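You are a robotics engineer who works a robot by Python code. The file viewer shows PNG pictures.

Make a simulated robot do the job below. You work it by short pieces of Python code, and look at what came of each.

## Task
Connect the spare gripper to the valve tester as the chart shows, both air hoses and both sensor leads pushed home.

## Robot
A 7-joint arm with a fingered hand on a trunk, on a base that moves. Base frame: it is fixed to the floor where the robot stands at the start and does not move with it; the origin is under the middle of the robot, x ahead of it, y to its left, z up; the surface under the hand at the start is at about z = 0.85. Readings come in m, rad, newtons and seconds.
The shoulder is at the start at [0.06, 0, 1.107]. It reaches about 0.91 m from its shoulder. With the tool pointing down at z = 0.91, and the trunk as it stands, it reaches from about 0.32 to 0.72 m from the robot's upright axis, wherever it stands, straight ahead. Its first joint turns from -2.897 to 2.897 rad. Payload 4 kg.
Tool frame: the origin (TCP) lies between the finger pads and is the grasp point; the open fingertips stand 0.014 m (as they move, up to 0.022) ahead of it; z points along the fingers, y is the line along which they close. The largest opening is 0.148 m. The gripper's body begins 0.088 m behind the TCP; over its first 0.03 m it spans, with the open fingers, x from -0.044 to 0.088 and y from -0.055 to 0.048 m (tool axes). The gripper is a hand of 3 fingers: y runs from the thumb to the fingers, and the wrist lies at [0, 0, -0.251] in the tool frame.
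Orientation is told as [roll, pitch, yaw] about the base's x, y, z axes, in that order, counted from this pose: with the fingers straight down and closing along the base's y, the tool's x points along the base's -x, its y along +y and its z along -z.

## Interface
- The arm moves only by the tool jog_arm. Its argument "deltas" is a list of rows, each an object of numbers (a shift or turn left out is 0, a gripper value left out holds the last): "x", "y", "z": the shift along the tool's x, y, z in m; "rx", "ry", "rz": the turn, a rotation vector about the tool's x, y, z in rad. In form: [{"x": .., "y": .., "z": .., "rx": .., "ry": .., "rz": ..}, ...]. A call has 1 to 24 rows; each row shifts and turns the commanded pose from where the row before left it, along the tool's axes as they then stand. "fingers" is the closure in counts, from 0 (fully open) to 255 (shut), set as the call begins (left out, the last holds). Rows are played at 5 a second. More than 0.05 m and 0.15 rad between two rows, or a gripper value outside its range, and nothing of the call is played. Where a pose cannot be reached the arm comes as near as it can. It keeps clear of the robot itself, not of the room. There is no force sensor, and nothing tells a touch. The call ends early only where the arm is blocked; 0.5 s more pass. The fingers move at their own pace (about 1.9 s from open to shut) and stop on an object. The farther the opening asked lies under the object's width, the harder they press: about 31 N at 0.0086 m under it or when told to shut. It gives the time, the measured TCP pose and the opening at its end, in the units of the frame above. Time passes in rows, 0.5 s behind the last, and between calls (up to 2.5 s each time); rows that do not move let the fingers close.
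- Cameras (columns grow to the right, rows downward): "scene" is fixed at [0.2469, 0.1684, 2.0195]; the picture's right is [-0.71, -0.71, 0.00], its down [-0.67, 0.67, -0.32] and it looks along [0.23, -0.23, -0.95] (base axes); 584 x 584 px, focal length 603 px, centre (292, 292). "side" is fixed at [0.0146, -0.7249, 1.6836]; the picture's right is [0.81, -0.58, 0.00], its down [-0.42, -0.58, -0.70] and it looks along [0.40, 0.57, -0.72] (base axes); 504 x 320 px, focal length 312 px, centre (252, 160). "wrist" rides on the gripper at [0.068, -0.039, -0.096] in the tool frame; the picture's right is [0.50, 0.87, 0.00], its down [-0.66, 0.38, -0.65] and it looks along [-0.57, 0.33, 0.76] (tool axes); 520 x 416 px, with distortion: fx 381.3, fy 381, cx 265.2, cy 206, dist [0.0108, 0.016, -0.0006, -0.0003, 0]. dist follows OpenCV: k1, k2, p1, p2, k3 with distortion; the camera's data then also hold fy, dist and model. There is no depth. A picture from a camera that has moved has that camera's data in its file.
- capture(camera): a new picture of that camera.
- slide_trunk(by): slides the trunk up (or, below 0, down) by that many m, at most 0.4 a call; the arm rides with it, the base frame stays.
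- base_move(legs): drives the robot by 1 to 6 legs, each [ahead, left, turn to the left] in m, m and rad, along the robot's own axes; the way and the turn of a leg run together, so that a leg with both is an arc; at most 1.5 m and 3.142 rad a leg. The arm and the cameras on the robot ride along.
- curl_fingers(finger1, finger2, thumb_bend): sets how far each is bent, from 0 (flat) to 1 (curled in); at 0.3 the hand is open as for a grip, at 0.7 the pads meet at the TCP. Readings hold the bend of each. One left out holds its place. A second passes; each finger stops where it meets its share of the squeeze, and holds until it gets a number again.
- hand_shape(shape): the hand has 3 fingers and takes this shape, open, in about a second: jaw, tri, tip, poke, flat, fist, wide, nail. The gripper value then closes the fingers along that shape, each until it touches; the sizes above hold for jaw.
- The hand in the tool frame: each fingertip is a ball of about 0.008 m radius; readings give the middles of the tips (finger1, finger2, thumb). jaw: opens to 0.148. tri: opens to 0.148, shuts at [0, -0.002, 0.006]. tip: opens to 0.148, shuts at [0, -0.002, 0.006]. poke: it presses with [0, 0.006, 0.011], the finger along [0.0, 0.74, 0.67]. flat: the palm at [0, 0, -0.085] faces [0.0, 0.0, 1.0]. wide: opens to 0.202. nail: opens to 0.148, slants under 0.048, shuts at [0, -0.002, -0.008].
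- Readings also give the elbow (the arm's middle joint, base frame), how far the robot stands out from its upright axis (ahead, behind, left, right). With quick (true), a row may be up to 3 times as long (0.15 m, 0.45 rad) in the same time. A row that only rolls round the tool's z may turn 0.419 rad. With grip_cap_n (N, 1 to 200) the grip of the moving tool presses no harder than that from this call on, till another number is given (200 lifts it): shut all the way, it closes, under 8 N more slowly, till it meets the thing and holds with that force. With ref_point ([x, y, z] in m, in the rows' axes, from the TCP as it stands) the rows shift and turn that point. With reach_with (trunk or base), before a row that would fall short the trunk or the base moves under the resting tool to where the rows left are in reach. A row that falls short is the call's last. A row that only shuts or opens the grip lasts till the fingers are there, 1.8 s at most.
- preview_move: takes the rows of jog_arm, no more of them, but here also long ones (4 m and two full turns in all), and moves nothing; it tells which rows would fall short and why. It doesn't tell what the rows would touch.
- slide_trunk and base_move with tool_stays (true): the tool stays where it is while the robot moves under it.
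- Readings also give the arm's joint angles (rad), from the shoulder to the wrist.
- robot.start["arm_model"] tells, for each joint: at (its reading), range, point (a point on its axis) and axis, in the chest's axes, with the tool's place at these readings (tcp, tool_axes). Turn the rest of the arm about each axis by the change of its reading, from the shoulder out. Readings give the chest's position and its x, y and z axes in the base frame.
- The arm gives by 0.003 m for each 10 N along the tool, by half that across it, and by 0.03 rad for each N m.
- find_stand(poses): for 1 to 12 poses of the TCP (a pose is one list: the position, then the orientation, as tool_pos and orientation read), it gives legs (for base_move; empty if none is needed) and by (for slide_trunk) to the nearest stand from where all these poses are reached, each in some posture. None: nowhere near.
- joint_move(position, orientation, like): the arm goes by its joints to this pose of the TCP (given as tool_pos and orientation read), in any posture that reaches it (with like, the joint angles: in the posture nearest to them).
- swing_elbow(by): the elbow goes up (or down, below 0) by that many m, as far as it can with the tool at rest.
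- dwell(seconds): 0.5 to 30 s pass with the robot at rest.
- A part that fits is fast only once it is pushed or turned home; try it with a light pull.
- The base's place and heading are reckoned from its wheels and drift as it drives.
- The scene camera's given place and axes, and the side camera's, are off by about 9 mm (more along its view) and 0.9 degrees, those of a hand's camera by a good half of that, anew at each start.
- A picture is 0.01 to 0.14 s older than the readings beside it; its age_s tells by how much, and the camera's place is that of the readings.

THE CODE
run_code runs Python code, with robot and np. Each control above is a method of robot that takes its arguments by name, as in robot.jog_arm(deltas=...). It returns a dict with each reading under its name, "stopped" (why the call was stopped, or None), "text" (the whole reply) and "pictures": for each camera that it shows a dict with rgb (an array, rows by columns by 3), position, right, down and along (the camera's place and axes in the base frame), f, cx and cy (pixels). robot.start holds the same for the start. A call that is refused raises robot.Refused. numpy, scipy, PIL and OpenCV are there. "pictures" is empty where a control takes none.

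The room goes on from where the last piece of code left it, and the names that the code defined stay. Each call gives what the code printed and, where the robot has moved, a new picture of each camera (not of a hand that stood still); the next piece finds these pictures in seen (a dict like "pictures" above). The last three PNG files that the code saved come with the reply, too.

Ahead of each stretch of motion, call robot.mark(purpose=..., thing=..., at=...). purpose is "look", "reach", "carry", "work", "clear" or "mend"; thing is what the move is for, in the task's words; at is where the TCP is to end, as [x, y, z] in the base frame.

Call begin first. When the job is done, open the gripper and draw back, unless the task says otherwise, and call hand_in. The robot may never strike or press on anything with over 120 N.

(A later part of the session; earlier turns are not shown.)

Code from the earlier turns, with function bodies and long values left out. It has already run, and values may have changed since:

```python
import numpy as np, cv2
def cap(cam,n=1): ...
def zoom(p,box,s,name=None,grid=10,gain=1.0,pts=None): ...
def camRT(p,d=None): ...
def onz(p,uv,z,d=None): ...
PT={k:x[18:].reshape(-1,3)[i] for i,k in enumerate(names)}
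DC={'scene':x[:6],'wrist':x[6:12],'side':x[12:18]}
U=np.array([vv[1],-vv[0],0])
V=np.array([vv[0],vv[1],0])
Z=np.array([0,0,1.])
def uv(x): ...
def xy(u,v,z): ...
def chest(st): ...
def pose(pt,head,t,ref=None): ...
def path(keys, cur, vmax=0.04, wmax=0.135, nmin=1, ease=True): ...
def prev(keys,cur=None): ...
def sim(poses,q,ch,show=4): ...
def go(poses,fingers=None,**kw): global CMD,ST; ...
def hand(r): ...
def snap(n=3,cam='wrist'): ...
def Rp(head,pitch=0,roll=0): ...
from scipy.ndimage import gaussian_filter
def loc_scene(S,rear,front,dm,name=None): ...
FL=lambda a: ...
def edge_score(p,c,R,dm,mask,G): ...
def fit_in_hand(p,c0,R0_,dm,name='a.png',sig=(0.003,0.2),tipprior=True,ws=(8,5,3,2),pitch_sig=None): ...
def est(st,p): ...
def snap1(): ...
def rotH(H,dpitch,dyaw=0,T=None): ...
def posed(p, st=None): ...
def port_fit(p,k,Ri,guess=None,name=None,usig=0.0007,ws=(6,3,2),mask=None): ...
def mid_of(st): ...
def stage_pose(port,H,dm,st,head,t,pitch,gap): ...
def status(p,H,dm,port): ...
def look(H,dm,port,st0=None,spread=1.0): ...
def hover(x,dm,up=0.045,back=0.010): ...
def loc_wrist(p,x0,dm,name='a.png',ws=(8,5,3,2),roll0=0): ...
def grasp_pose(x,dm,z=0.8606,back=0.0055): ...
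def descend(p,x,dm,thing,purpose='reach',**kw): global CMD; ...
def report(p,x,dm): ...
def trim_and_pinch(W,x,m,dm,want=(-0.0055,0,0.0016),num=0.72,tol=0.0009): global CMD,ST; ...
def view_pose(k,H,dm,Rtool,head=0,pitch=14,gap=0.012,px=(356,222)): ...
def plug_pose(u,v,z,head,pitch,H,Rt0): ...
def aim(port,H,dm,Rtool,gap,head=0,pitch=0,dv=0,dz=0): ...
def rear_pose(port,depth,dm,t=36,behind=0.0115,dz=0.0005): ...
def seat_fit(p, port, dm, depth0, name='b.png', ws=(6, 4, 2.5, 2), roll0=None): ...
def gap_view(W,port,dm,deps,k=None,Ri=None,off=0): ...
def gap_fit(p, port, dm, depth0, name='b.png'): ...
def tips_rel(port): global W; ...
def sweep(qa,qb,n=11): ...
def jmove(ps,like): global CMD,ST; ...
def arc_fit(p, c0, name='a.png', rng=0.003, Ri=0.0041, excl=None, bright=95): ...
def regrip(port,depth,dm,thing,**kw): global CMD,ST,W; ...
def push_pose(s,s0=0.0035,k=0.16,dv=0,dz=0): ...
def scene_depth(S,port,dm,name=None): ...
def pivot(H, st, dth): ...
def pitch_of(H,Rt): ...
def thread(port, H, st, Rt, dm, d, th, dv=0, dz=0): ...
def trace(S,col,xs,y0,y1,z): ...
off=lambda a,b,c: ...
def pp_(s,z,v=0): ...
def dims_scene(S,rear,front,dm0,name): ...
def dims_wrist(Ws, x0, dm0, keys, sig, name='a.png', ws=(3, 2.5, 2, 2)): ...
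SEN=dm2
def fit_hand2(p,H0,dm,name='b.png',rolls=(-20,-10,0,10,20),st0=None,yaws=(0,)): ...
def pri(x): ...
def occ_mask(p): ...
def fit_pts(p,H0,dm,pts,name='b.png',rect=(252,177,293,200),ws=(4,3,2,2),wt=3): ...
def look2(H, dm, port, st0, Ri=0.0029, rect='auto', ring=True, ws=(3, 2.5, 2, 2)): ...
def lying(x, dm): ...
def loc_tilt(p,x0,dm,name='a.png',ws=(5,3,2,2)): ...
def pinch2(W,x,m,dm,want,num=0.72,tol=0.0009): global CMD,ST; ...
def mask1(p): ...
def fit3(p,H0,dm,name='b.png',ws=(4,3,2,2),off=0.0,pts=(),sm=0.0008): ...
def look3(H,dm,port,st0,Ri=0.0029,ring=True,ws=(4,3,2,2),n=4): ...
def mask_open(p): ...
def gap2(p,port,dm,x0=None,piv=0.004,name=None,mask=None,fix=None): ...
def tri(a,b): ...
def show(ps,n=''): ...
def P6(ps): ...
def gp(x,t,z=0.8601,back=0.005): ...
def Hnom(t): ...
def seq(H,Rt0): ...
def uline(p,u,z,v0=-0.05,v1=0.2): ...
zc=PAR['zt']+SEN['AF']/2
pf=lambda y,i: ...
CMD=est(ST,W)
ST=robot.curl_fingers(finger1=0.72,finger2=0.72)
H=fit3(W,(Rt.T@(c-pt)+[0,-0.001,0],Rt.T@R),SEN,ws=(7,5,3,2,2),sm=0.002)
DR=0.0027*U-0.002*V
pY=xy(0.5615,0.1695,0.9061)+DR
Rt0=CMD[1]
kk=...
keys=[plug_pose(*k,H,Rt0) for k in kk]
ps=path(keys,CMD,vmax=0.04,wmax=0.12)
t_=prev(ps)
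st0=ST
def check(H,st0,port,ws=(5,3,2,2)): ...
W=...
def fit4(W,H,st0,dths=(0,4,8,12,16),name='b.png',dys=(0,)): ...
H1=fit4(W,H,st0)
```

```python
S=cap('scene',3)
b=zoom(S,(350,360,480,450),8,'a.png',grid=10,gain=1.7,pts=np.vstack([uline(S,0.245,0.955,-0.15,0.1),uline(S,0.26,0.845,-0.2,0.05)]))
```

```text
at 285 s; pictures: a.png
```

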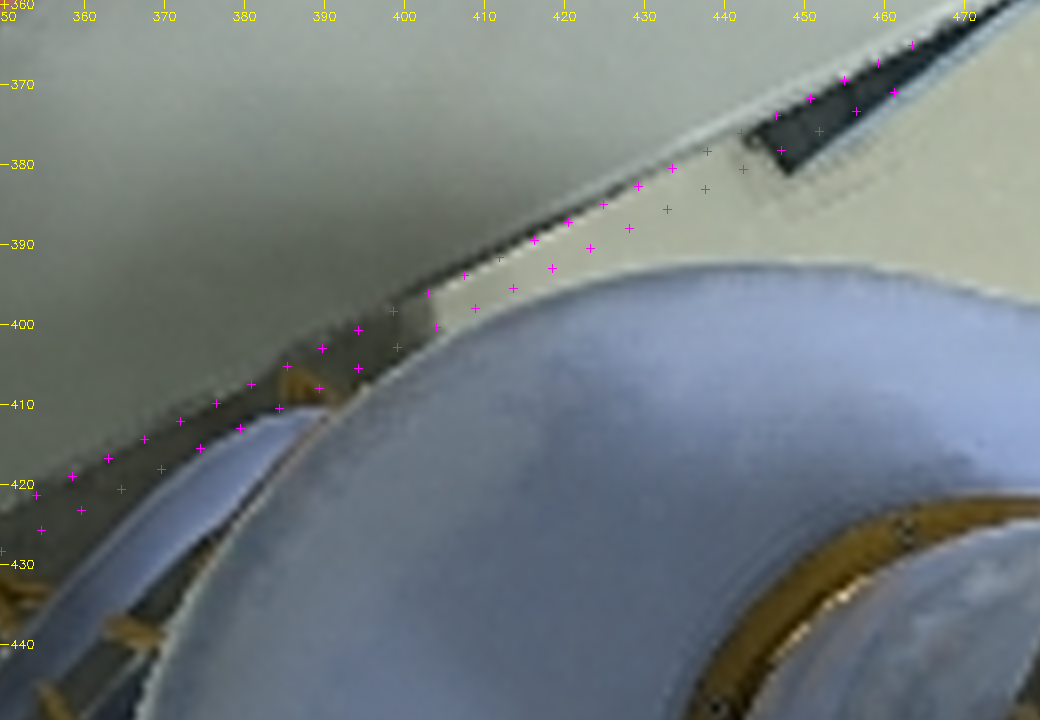

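```python
He=pivot((H[0]+(mid_of(ST)-mid_of(st0))+np.array([0,-0.0005,0.001]),H[1]),ST,9)
kk=[(0.52,-0.15,1.02,5,26),(0.465,-0.02,1.03,20,24),(0.455,0.10,0.995,22,19),(0.478,0.158,0.945,10,14),(0.512,0.1675,0.915,2,9)]
keys=[plug_pose(*k,He,CMD[1]) for k in kk]
c2=(CMD[0]-0.22*Z,CMD[1]); ps=path(keys,c2,vmax=0.04,wmax=0.12)
chl=(chest(ST)[0]-0.22*Z,chest(ST)[1])
qq=sim(ps,np.array(ST['joint angles']),chl,show=2)
for k in keys: show(k)
st0=ST
robot.mark(purpose='carry',thing='white sensor lead, plug for Y',at=FL(keys[-1][0]))
ST=robot.slide_trunk(by=-0.22); print(ST['stopped'],ST['t'],ST['chest position'],uv(np.array(ST['tool_pos'])),ST['fingertips'])
CMD=c2; T=np.array(ST['fingertips'])
if ST['stopped'] is None and np.linalg.norm(T[0]-T[1])>0.0235 and np.linalg.norm(np.array(ST['tool_pos'])-c2[0])<0.01:
    r=go(ps); hand(r)
W=snap(3); Wv3=W
zoom(W,(200,100,420,270),4.5,'a.png',grid=10,gain=1.2)
```

```text
0 [ 0.71 -0.16  0.06  2.15  0.48  0.31 -0.55] d 0.379 elbow [ 0.07 -0.07  1.26] err 0.0001
2 [ 0.65 -0.31  0.02  2.17  0.5   0.6  -0.68] d 0.374 elbow [ 0.02 -0.06  1.26] err 0.0000
4 [ 0.59 -0.44  0.1   2.22  0.5   0.69 -0.65] d 0.359 elbow [-0.02 -0.05  1.24] err 0.0000
6 [ 0.57 -0.49  0.3   2.23  0.48  0.72 -0.49] d 0.357 elbow [-0.04 -0.04  1.24] err 0.0000
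8 [ 0.65 -0.43  0.63  2.19  0.4   0.66 -0.22] d 0.368 elbow [-0.02 -0.03  1.24] err 0.0001
10 [ 1.21 -0.32  1.39  2.03  0.12  0.65  0.4 ] d 0.409 elbow [0.05 0.02 1.25] err 0.0000
12 [ 1.69 -0.38  1.82  1.89  0.16  0.72  0.47] d 0.445 elbow [0.09 0.06 1.23] err 0.0000
 tcp [ 0.508 -0.149  1.022] cam [ 0.409 -0.087  1.063] wrist [ 0.33  -0.16   1.199] flange [ 0.411 -0.155  1.118]
 tcp [ 0.453 -0.022  1.032] cam [0.343 0.013 1.077] wrist [ 0.29  -0.077  1.215] flange [ 0.365 -0.052  1.132]
 tcp [0.443 0.097 0.998] cam [0.336 0.13  1.05 ] wrist [0.298 0.043 1.196] flange [0.365 0.068 1.105]
 tcp [0.466 0.158 0.949] cam [0.373 0.214 1.009] wrist [0.33  0.138 1.16 ] flange [0.393 0.147 1.063]
 tcp [0.501 0.169 0.92 ] cam [0.422 0.237 0.987] wrist [0.382 0.169 1.142] flange [0.437 0.169 1.04 ]
None 287.9 [-0.0047, -0.1048, 0.9266] [ 0.5741 -0.2143  0.9998] [[0.0118, 0.0061, 0.0066], [-0.0139, 0.0053, 0.0065], [0.0004, 0.0286, -0.0379]]
t 291.7 stopped None tcp [0.5034 0.1653 0.9212] err mm [ 2.6 -3.7  0.7] rot [ 0.0036 -0.0013 -0.0029] q [0.478, 0.218, 0.951, 1.901, -0.696, 0.855, 1.166]
width 0.0367 bend [0.67, 0.66, 1.0] tips [[0.0119, 0.0048, 0.0068], [-0.0139, 0.0053, 0.0065], [0.0004, 0.0286, -0.0379]]
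at 292 s; pictures: scene, wrist, side, a.png
```

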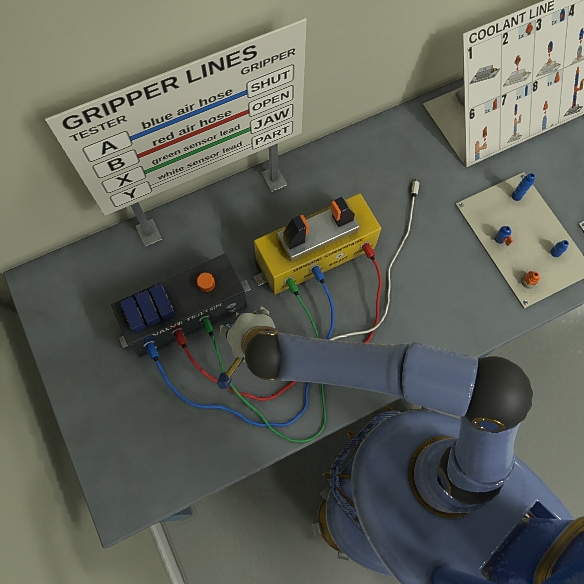

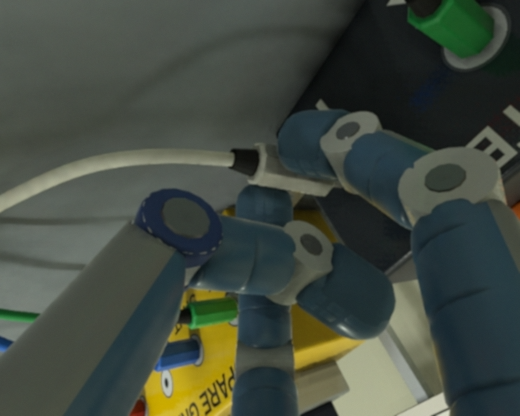

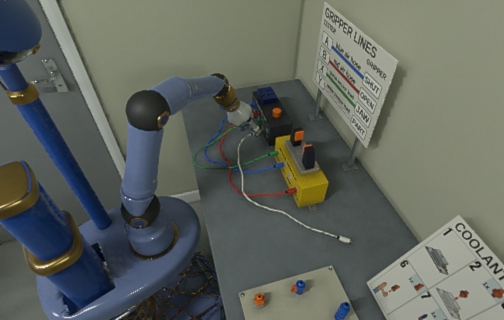

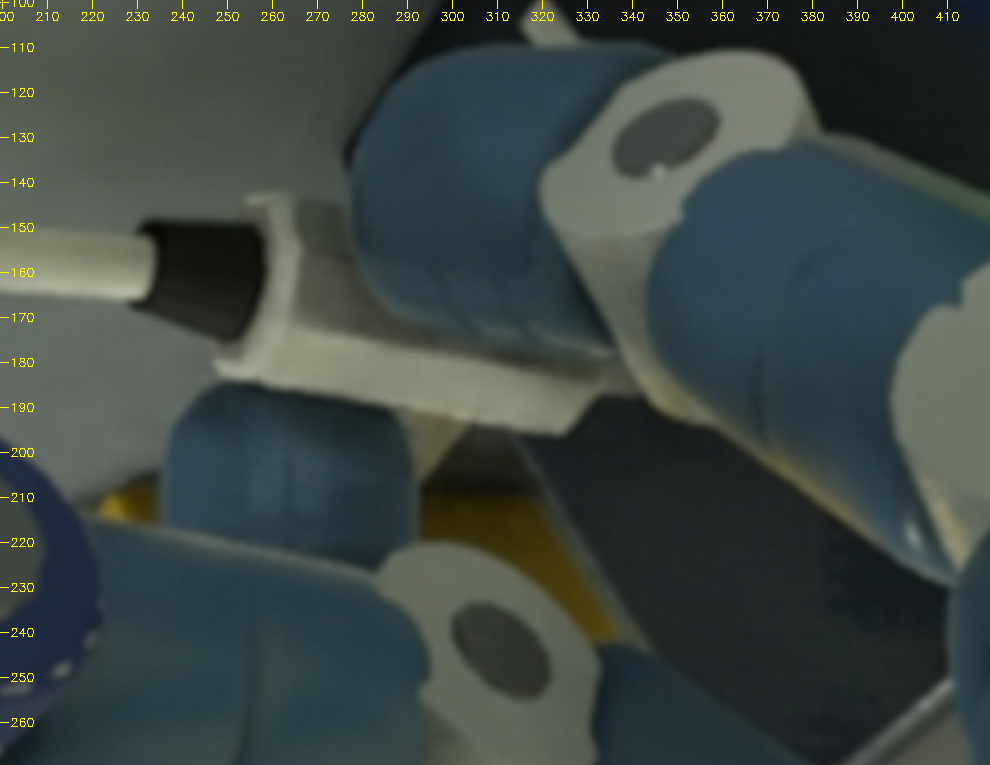

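```python
H=fit4(W,He,st0,dths=(-4,0,4,8)); st0=ST
def ring_uv(W,c0,name,z=0.9061,Ri=0.0029,rng=0.004):
    c=arc_fit(W,c0,name=name,Ri=Ri,rng=rng); o=camRT(posed(W),DC['wrist'])[1]; c2=o+(c-o)*(z-o[2])/(c[2]-o[2]); print('  at known height',uv(c2)); return c2
print({k:np.round(uv(PT[k]),4) for k in ('X','Y','PART','JAW','SHUT')})
pX=PT['X']+0.001*Z
cX=ring_uv(W,pX+DR,'a.png'); print('drift',np.round(uv(cX-pX)*1e3,1))
try:
    cP=ring_uv(W,PT['PART']+0.001*Z+DR,'c.png',rng=0.005); print('drift',np.round(uv(cP-PT['PART']-0.001*Z)*1e3,1))
except Exception as e: print(e)
status(W,H,SEN,pY)
```

```text
rms 0.76 97 sd [0.21 0.22 0.26] [0.6 0.5 0.5] tips in plug frame [[-3.2, 13.4, 2.8], [-5.5, -12.3, 4.3]]
{'X': array([0.5615, 0.227 , 0.9052]), 'Y': array([0.5615, 0.1691, 0.9052]), 'PART': array([ 0.5615, -0.0723,  0.9052]), 'JAW': array([0.5615, 0.0434, 0.9052]), 'SHUT': array([ 0.5615, -0.0145,  0.9052])}
ring [0.5642 0.2258 0.9058] shift mm [ 0.8 -0.5] sd [0.06 0.04] n 71 med 0.54
  at known height [0.5636 0.2258 0.9061]
drift [ 2.1 -1.2 -0.1]
ring [ 0.5642 -0.0764  0.9046] shift mm [-2.1 -1.7] sd [0.06 0.05] n 97 med 0.88
  at known height [ 0.5617 -0.0709  0.9061]
drift [ 0.2  1.4 -0.1]
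tip - port mm (u,v,z) [-23.6  -0.3  13.8] plug head 5.8 pitch 13.3 hand head -0.6 tilt 28.2
at 292 s; pictures: b.png, a.png, c.png
```

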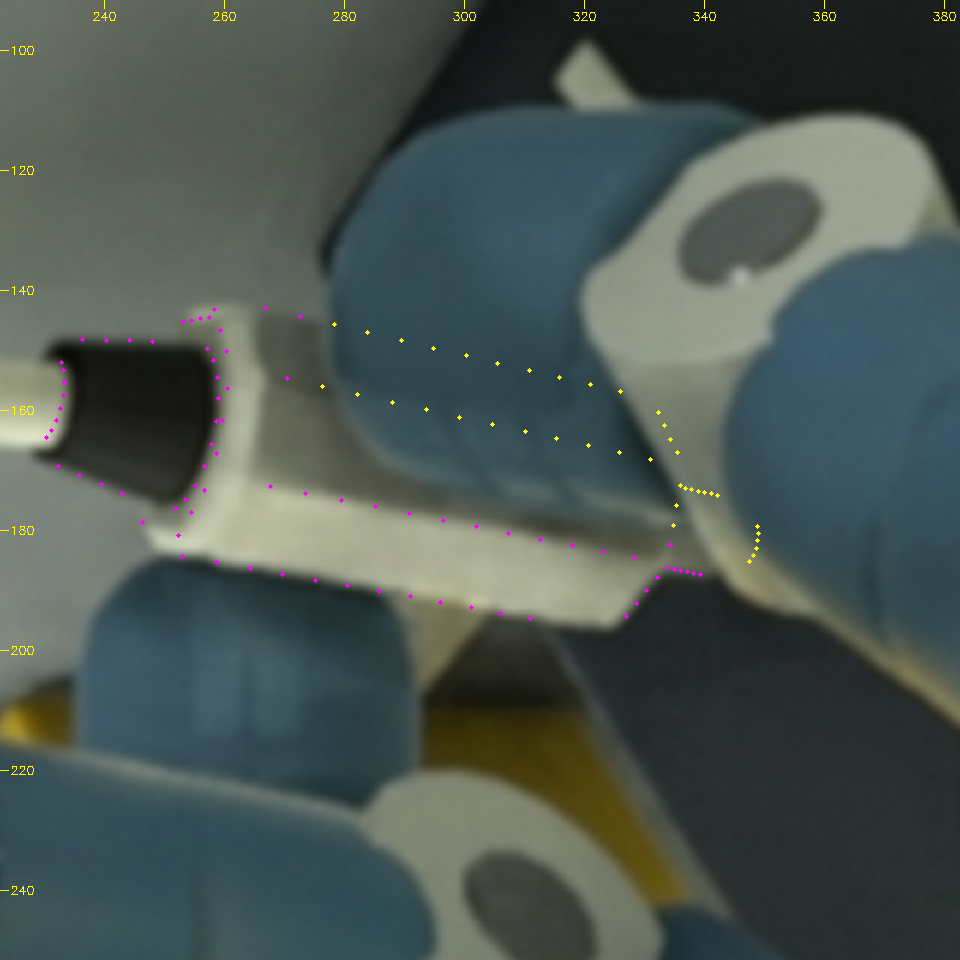

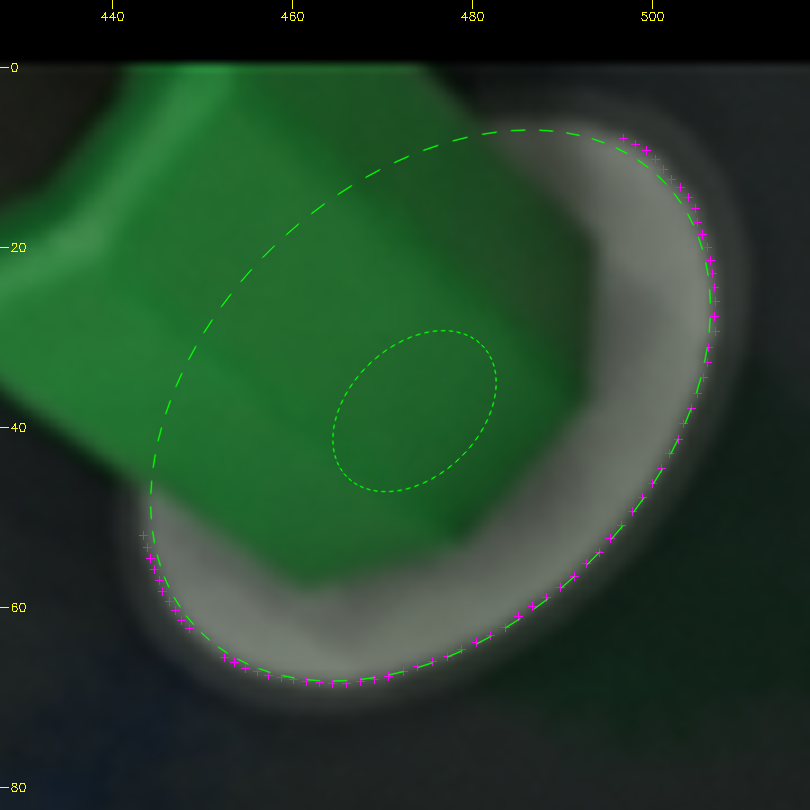

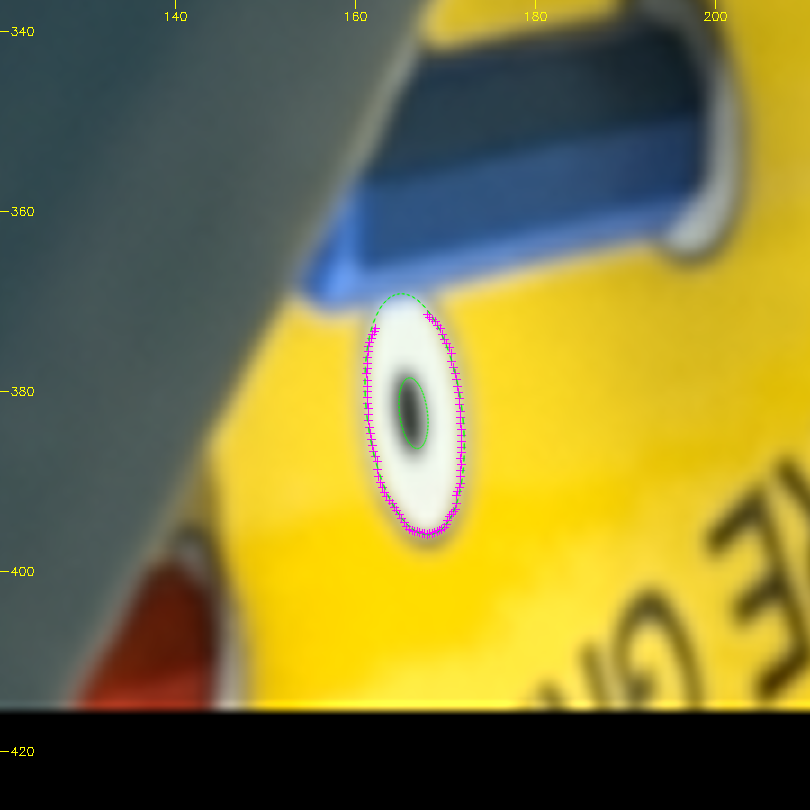

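```python
pY=xy(0.5636,0.1679,0.9061)
CMD=est(ST,W)
k=aim(pY,H,SEN,CMD[1],0.005,1,4,dv=0.0005,dz=0.0008); show(k)
robot.mark(purpose='carry',thing='white sensor lead, plug for Y',at=FL(k[0]))
r=go(path([k],CMD,vmax=0.008,wmax=0.06)); hand(r)
W=snap(3); H=fit4(W,H,st0,dths=(-2,0,3)); st0=ST
pY2=arc_fit(W,pY,name='c.png',Ri=0.0029,rng=0.002); status(W,H,SEN,pY2)
```

```text
tcp [0.522 0.17  0.913] cam [0.461 0.245 0.99 ] wrist [0.442 0.18  1.151] flange [0.479 0.176 1.042]
t 293.0 stopped None tcp [0.5208 0.1711 0.9134] err mm [-1.4  1.1  0.3] rot [ 0.0003 -0.0063  0.0024] q [0.401, 0.396, 0.916, 1.686, -0.66, 1.073, 1.145]
width 0.0367 bend [0.67, 0.66, 1.0] tips [[0.0119, 0.0048, 0.0068], [-0.0139, 0.0053, 0.0065], [0.0004, 0.0286, -0.0379]]
rms 0.72 90 sd [0.19 0.21 0.23] [0.6 0.5 0.5] tips in plug frame [[-2.6, 13.2, 2.7], [-5.6, -12.3, 4.8]]
ring [0.5636 0.1672 0.9047] shift mm [-0.7 -1.4] sd [0.07 0.06] n 41 med 0.28
tip - port mm (u,v,z) [-6.3  3.4  2.3] plug head 2.5 pitch 5.2 hand head -4.9 tilt 19.2
at 293 s; pictures: scene, wrist, side, b.png, c.png
```

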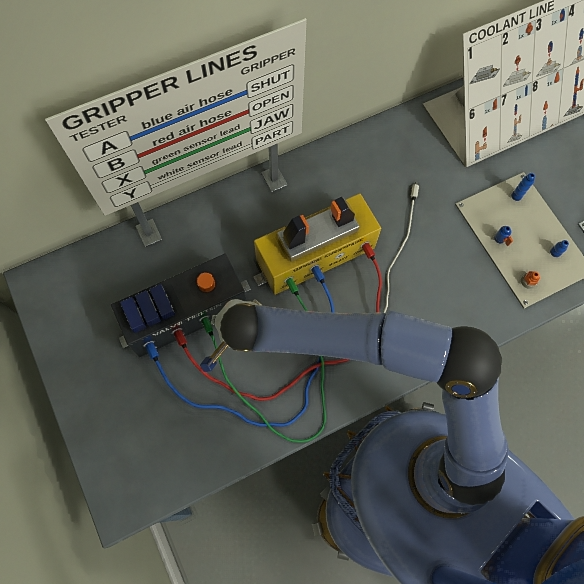

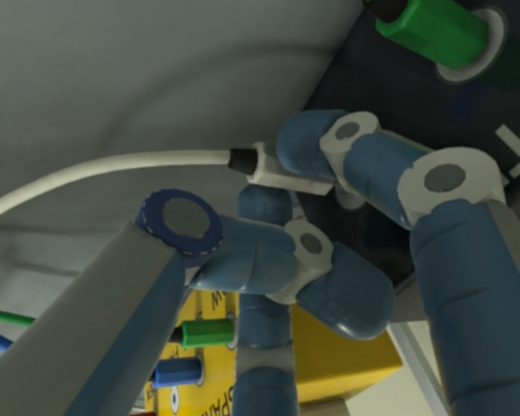

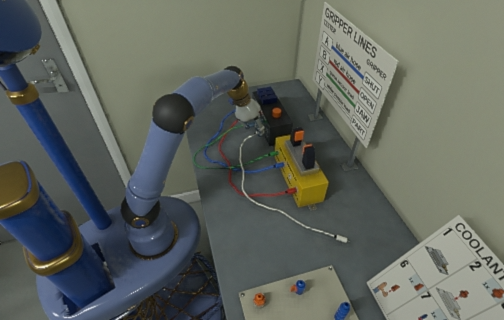

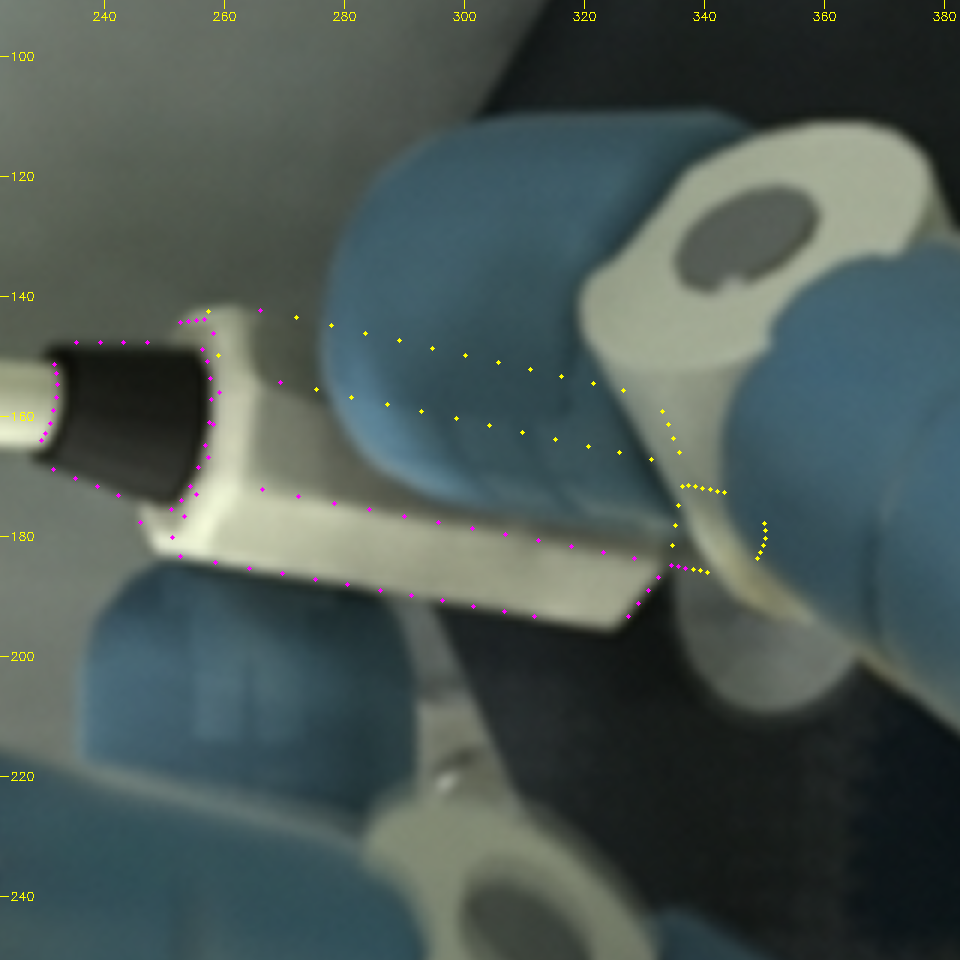

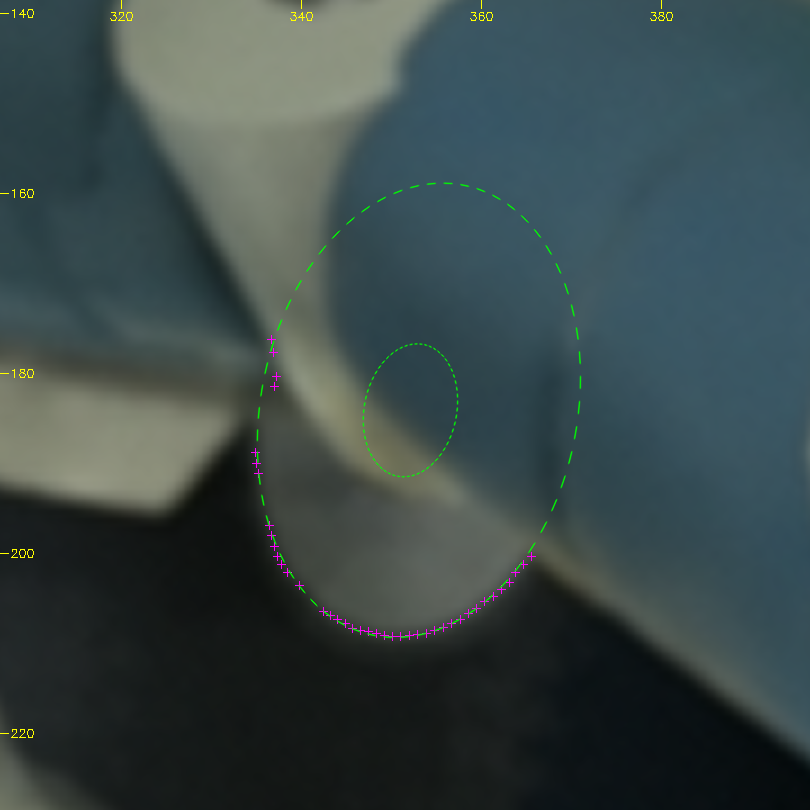

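```python
def two_rings(W,cA,cB,spacing):
    o=camRT(posed(W),DC['wrist'])[1]; a=arc_fit(W,cA,name=None,Ri=0.0029,rng=0.002); b=arc_fit(W,cB,name=None,Ri=0.0029,rng=0.002)
    s=spacing/abs((a-b)@V); a2=o+(a-o)*s; b2=o+(b-o)*s; print('scaled',uv(a2),uv(b2)); return a2,b2
a2,b2=two_rings(W,xy(0.5625,0.2260,0.906),xy(0.5625,0.1680,0.906),0.0579)
a2,b2=two_rings(W,a2,b2,0.0579)
status(W,H,SEN,b2)
for sm in (0.0008,0.01):
    Hh=fit3(W,H,SEN,name=None,ws=(2,2),sm=sm); status(W,Hh,SEN,b2)
```

```text
ring [0.5625 0.2258 0.9058] shift mm [-0.2 -0.2] sd [0.04 0.04] n 68 med 0.25
ring [0.5625 0.168  0.9056] shift mm [ 0.  -0.4] sd [0.06 0.06] n 42 med 0.24
scaled [0.5627 0.2258 0.9056] [0.5627 0.1679 0.9054]
ring [0.5627 0.2258 0.9056] shift mm [-0.  0.] sd [0.04 0.04] n 68 med 0.25
ring [0.5627 0.1679 0.9055] shift mm [-0.  0.] sd [0.06 0.06] n 42 med 0.27
scaled [0.5627 0.2258 0.9057] [0.5627 0.1679 0.9055]
tip - port mm (u,v,z) [-5.3  2.6  1.6] plug head 2.5 pitch 5.2 hand head -4.9 tilt 19.2
rms 0.71 91 sd [0.19 0.21 0.23] [0.6 0.5 0.5] tips in plug frame [[-2.6, 13.2, 2.7], [-5.6, -12.3, 4.8]]
tip - port mm (u,v,z) [-5.3  2.7  1.6] plug head 2.6 pitch 5.2 hand head -4.9 tilt 19.2
rms 0.62 90 sd [0.4  0.5  0.54] [0.6 0.7 0.6] tips in plug frame [[-3.5, 15.0, 4.8], [-7.1, -10.4, 6.8]]
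tip - port mm (u,v,z) [-3.8  1.7  0.6] plug head 4.1 pitch 7.3 hand head -4.9 tilt 19.2
at 293 s; pictures: none, as the robot has not moved
```

```python
pY=b2; CMD=est(ST,W)
k=aim(pY,H,SEN,CMD[1],0.002,0.8,4,dv=0.0006,dz=0.0004)
robot.mark(purpose='carry',thing='white sensor lead, plug for Y',at=FL(k[0]))
r=go(path([k],CMD,vmax=0.003,wmax=0.03)); hand(r)
W=snap(3); H=fit4(W,H,st0,dths=(0,2)); st0=ST
pY2=arc_fit(W,pY,name='c.png',Ri=0.0029,rng=0.002); status(W,H,SEN,pY2)
```

```text
t 294.4 stopped None tcp [0.5241 0.1706 0.9127] err mm [-0.6  0.4  0.4] rot [ 0.0018 -0.001  -0.0014] q [0.387, 0.417, 0.904, 1.655, -0.653, 1.103, 1.159]
width 0.0365 bend [0.7, 0.69, 1.0] tips [[0.0069, 0.0054, 0.0048], [-0.0088, 0.0051, 0.0048], [-0.0003, 0.0272, -0.0412]]
rms 0.55 40 sd [0.85 0.43 0.59] [7.7 3.3 3.5] tips in plug frame [[-6.6, 8.7, 3.7], [-6.9, -6.7, 6.6]]
ring [0.5627 0.1668 0.9051] shift mm [-1.1 -0.3] sd [0.13 0.13] n 19 med 0.82
tip - port mm (u,v,z) [-0.1 -2.2  4.6] plug head -6.7 pitch 9.6 hand head -6.8 tilt 18.0
at 294 s; pictures: scene, wrist, side, b.png, c.png
```

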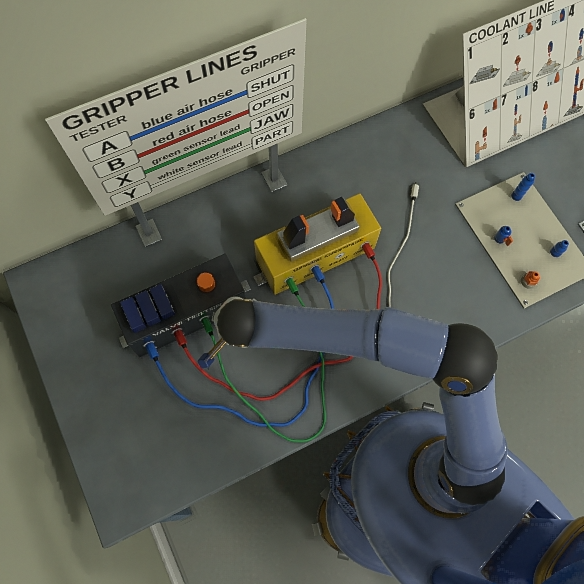

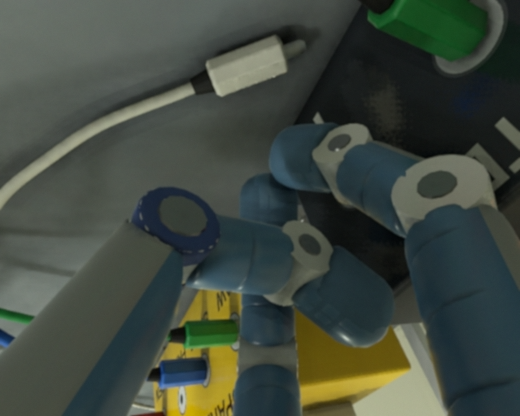

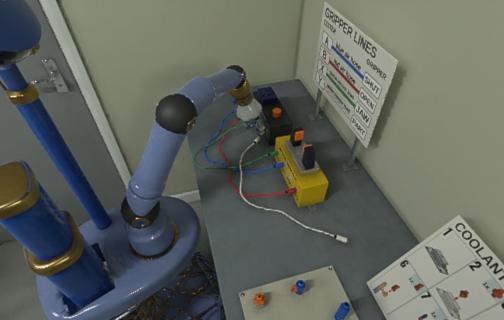

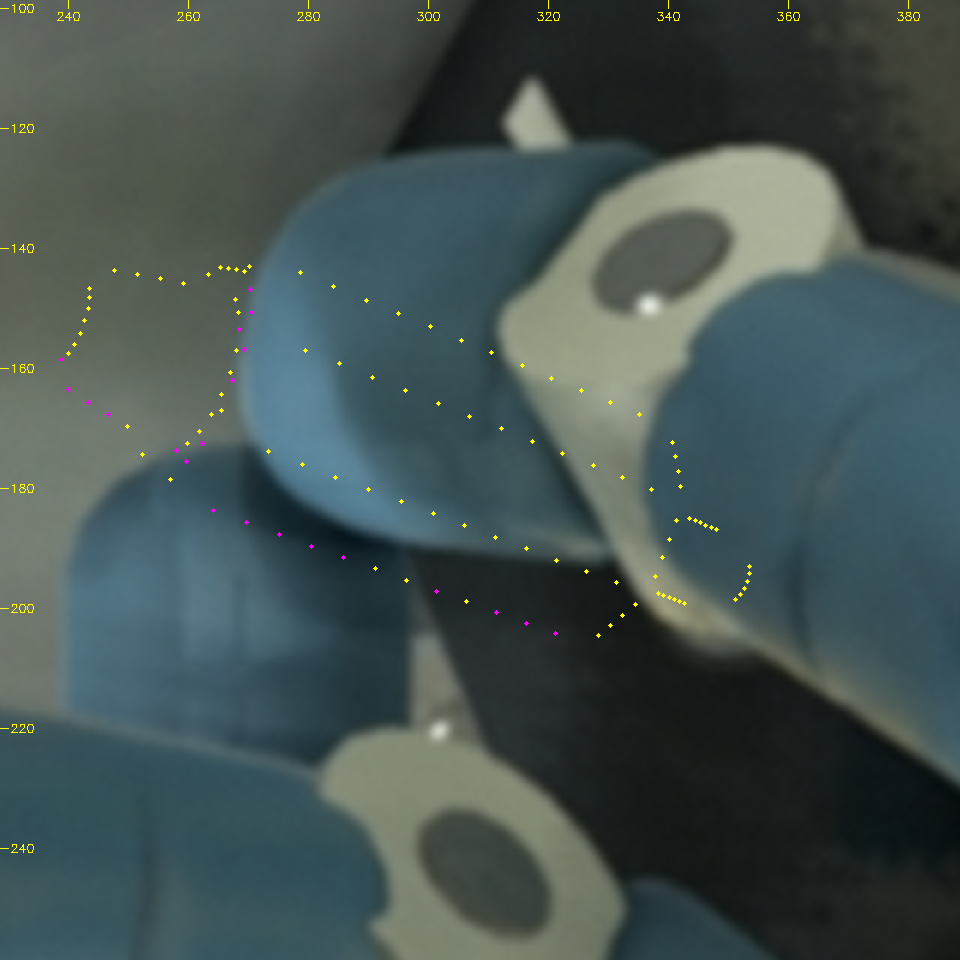

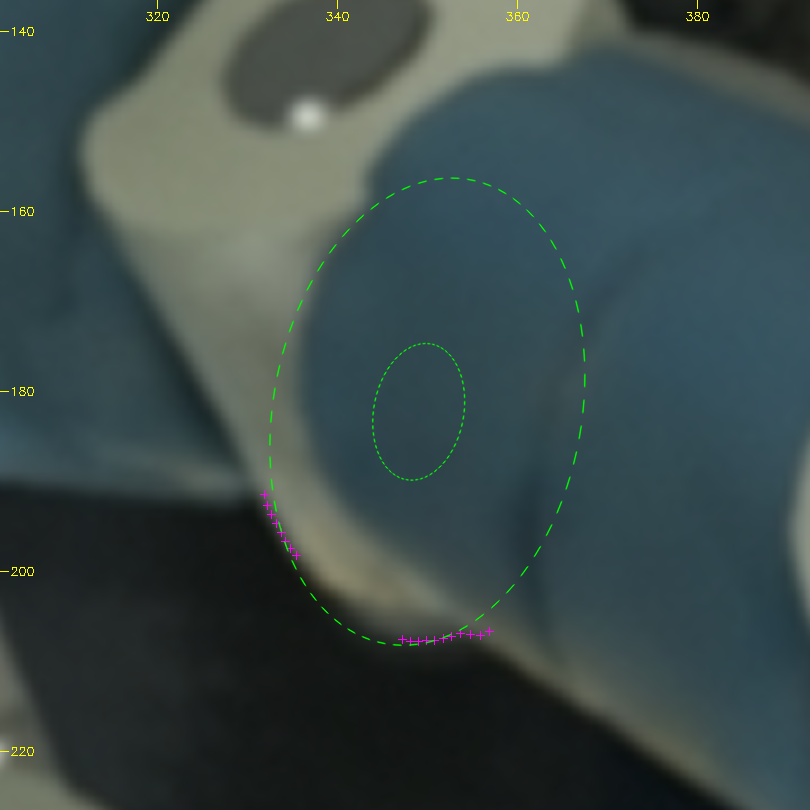

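```python
W=snap(5); q_=posed(W)
a,b=uv(onz(q_,(213,75),zc,DC['wrist'])),uv(onz(q_,(280,54),zc,DC['wrist'])); c=(a+b)/2; hd=np.degrees(np.arctan2(*(b-a)[1::-1])); print(c,hd)
x=loc_tilt(W,[c[0],c[1],hd,0,0],SEN,ws=(8,5,3,2,2))
print('white lead',np.round([uv(onz(q_,p_,0.8545,DC['wrist']))[:2] for p_ in [(190,90),(140,108),(90,130),(40,165),(5,198)]],3).tolist())
S=cap('scene',6); Sd=cap('side',6)
zoom(Sd,(185,90,365,260),5.5,'b.png',grid=20,gain=1.4)
zoom(S,(170,170,450,460),3.4,'c.png',grid=20,gain=1.4)
x2=loc_scene(S,(414,197),(415.5,184),SEN)
```

```text
[0.5263 0.1791 0.8581] 34.74898001648919
plug [ 0.5255  0.1783 36.3478  7.4912 -3.422 ] sd [0.0001 0.0001 0.6286 0.6208 0.9654] rms 0.89 88 z 0.8590
white lead [[0.509, 0.161], [0.492, 0.147], [0.475, 0.132], [0.458, 0.109], [0.446, 0.086]]
picked [ 0.6409 -0.3071] -36.2 fit [  0.6386  -0.3047 -39.9176] sd [0.0003 0.0003 0.906 ] 0.5181566186826272 104
at 294 s; pictures: a.png, b.png, c.png
```

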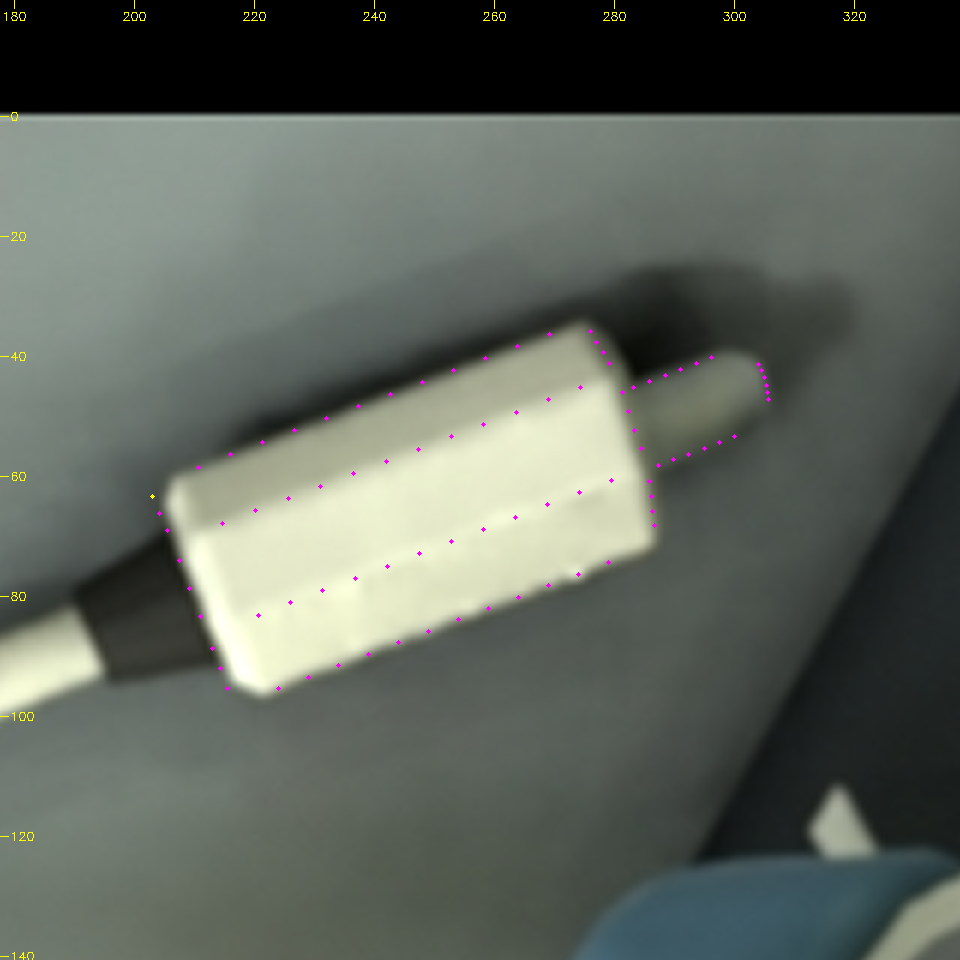

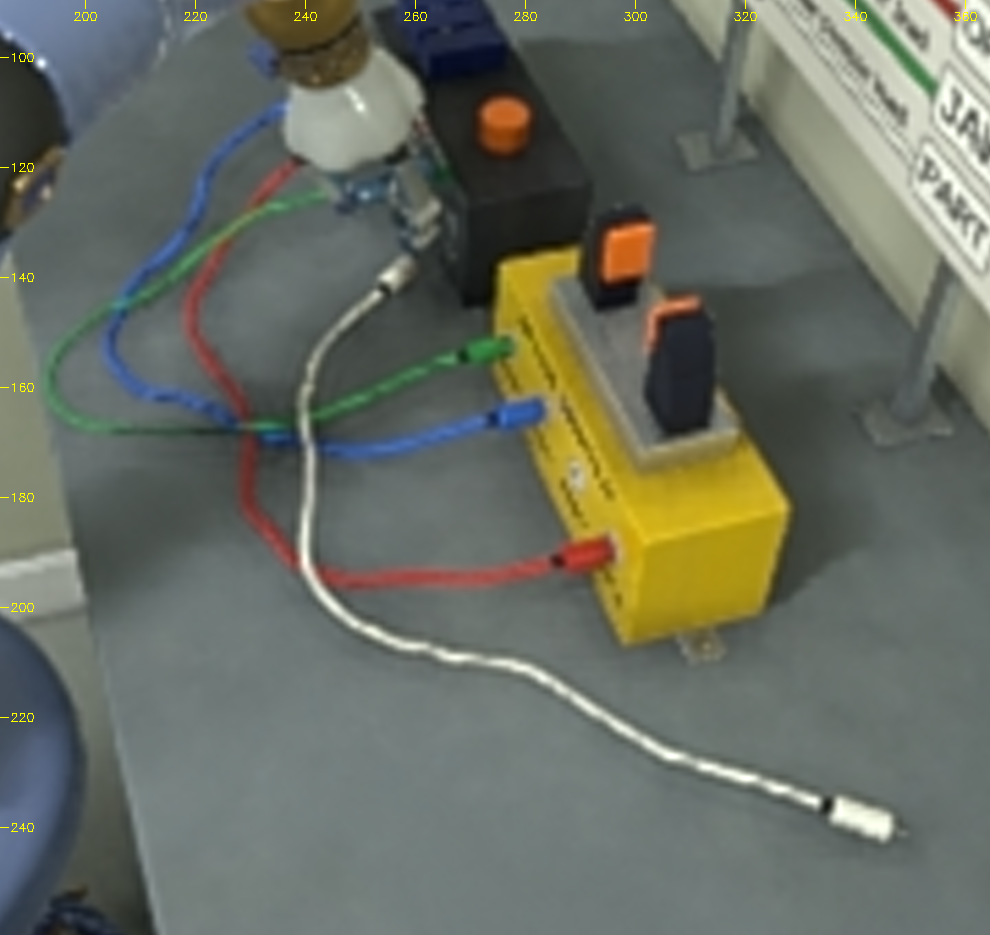

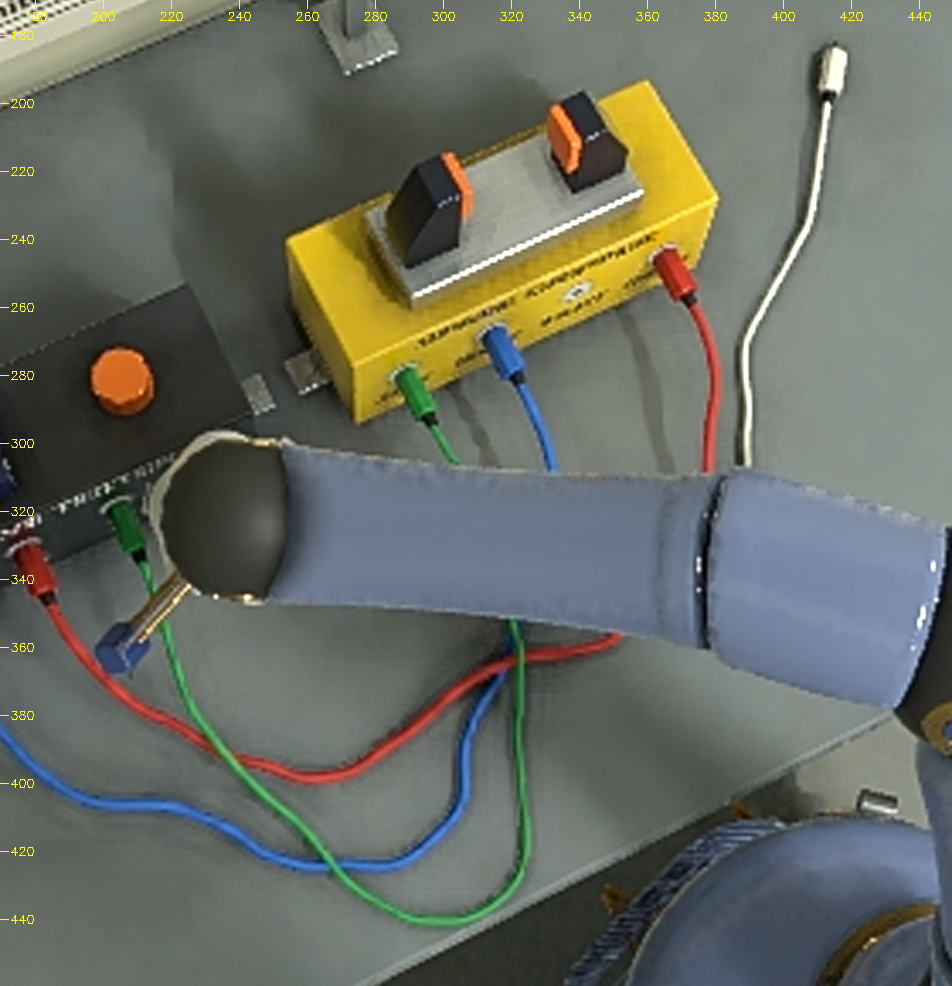

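```python
xf=loc_wrist(W,x,SEN,name=None,ws=(3,2,2)); xw=np.array([(x[0]+xf[0])/2,(x[1]+xf[1])/2,(x[2]+xf[2])/2]); print(xw)
TG=26; g=gp(xw,TG,0.8617,back=0.0055)
way=[pose(xy(0.517,0.171,0.90),28,25),(g[0]+0.014*Z,g[1]),g]
CMD=est(ST,W); ps=path(way,CMD,vmax=0.014,wmax=0.13); print(len(ps)); t_=prev(ps); print(t_)
if t_.startswith('every'):
    robot.mark(purpose='mend',thing='white sensor lead, dropped plug for Y',at=FL(g[0]))
    ST=robot.curl_fingers(finger1=0.618,finger2=0.618,thumb_bend=1.0); hand(ST)
    r=go(ps); hand(r)
    W=snap(4); x=loc_tilt(W,list(xw)+[3,-1],SEN,ws=(8,5,3,2,2)); m=report(W,x,SEN)
```

```text
plug [ 0.5259  0.1779 36.6707  7.0806 -2.8498] rms 0.87 89
[ 0.5257  0.1781 36.5093]
9
every row is in reach
fingertips at the last pose, as now bent (base frame): [[0.544, 0.003, 0.86], [0.549, -0.013, 0.86], [0.546, -0.004, 0.911]]
width 0.0404 bend [0.61, 0.61, 1.0] tips [[0.0212, 0.012, 0.0056], [-0.021, 0.0114, 0.0061], [-0.0007, 0.0275, -0.044]]
t 297.9 stopped None tcp [0.5137 0.1695 0.8645] err mm [1.4 1.3 1.6] rot [-0.0036  0.0083 -0.0005] q [0.782, 0.405, 1.152, 1.984, -0.628, 0.606, 0.4]
width 0.0362 bend [0.61, 0.61, 1.0] tips [[0.0212, 0.012, 0.0056], [-0.021, 0.0114, 0.0061], [0.0003, 0.0277, -0.038]]
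plug [ 0.5249  0.1775 38.4962  6.3685 -0.3093] sd [0.0001 0.0001 0.2113 0.6901 0.2416] rms 0.73 110 z 0.8582
finger1, finger2 in plug frame mm [[0.3, 21.5, 6.0], [-1.5, -20.7, 5.2]] pinch [-2.5  0.4  4.5] z 0.8627
at 298 s; pictures: scene, wrist, side, a.png
```

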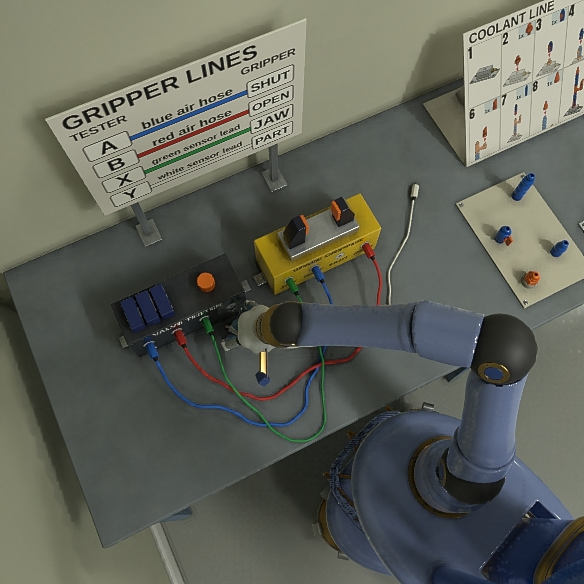

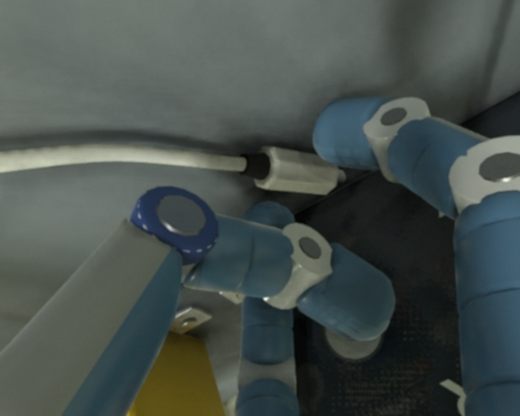

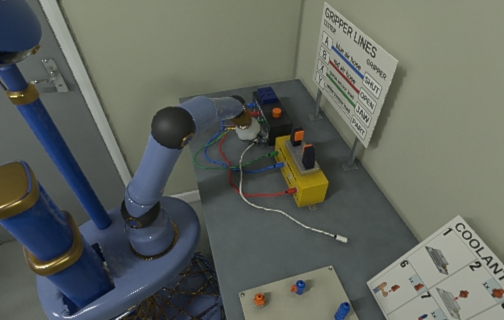

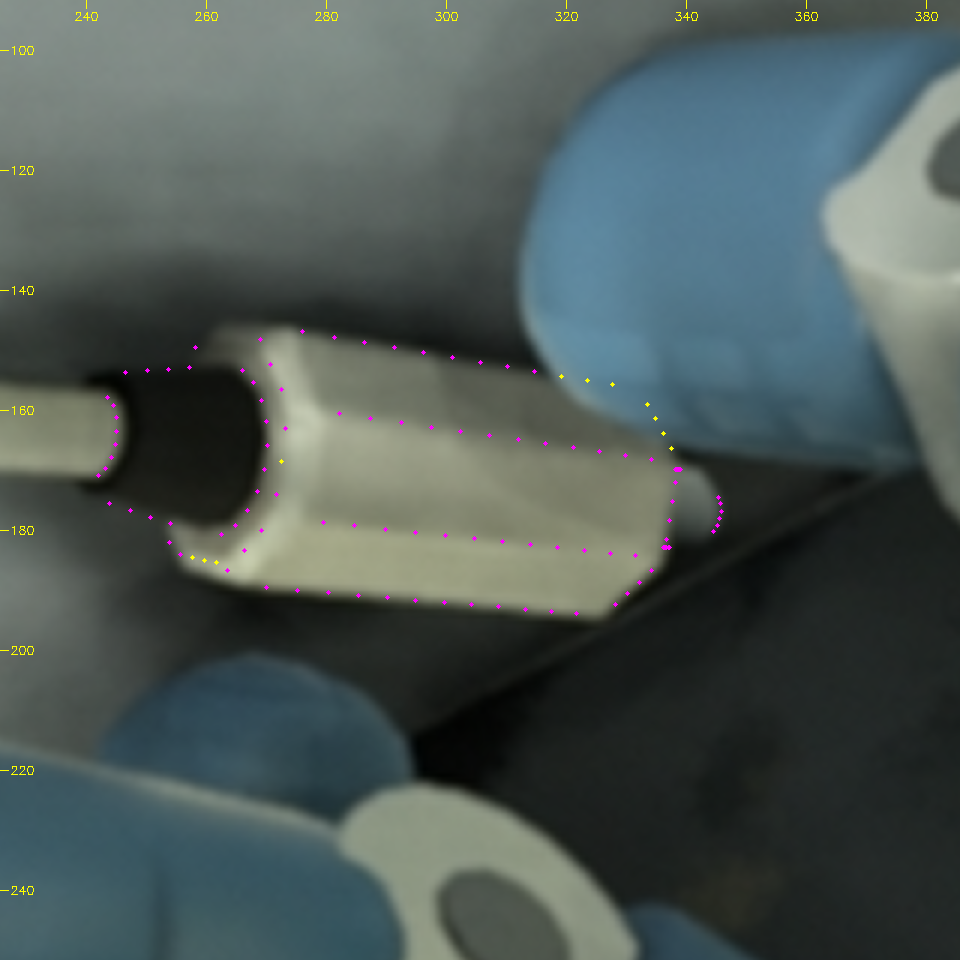

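```python
CMD=est(ST,W); d=np.array([-0.0048,0.0,0.0028])-m; print(d)
r=go([(CMD[0]+Rp(x[2])@d,CMD[1])])
W=snap(3); x=loc_tilt(W,x,SEN,ws=(6,4,2,2),name=None); m=report(W,x,SEN)
if abs(m[1])<0.0014 and 0.002<m[2]<0.0037:
    ST=robot.curl_fingers(finger1=0.72,finger2=0.72); hand(ST)
    W=snap(4); Wv4=W; pt,Rt=est(ST,W); c,R,_=lying(x,SEN)
    H=fit3(W,(Rt.T@(c-pt)+[0,-0.001,0],Rt.T@R),SEN,ws=(7,5,3,2,2),sm=0.002); T=np.array(ST['fingertips']); print('tip distance',np.linalg.norm(T[0]-T[1])); status(W,H,SEN,pY); print(uv(pt),uv(CMD[0]),'tips z',(pt+T[:2]@Rt.T)[:,2])
```

```text
[-0.0023 -0.0004 -0.0017]
t 298.5 stopped None tcp [0.5112 0.1681 0.8627] err mm [-1.   0.3  0.4] rot [ 0.0001 -0.0005 -0.    ] q [0.789, 0.4, 1.154, 1.995, -0.627, 0.597, 0.401]
plug [ 0.525   0.1772 38.5458  7.991  -0.5031] sd [0.0001 0.0001 0.2123 0.6893 0.2439] rms 0.76 105 z 0.8583
finger1, finger2 in plug frame mm [[-1.5, 21.4, 4.3], [-3.4, -20.7, 3.5]] pinch [-4.4  0.3  2.8] z 0.8610
width 0.0369 bend [0.66, 0.66, 1.0] tips [[0.0133, 0.0068, 0.0069], [-0.0132, 0.0073, 0.0071], [0.0003, 0.0277, -0.038]]
rms 0.70 90 sd [0.52 0.42 0.36] [0.7 0.4 0.5] tips in plug frame [[-6.0, 14.0, 3.1], [-6.3, -12.5, 3.5]]
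tip distance 0.02650547113333396
tip - port mm (u,v,z) [-18.2  25.4 -48. ] plug head 38.3 pitch 0.7 hand head 36.4 tilt 25.6
[0.5121 0.1689 0.8637] [0.5122 0.1678 0.8623] tips z [0.8604 0.8604]
at 300 s; pictures: scene, wrist, side, b.png
```

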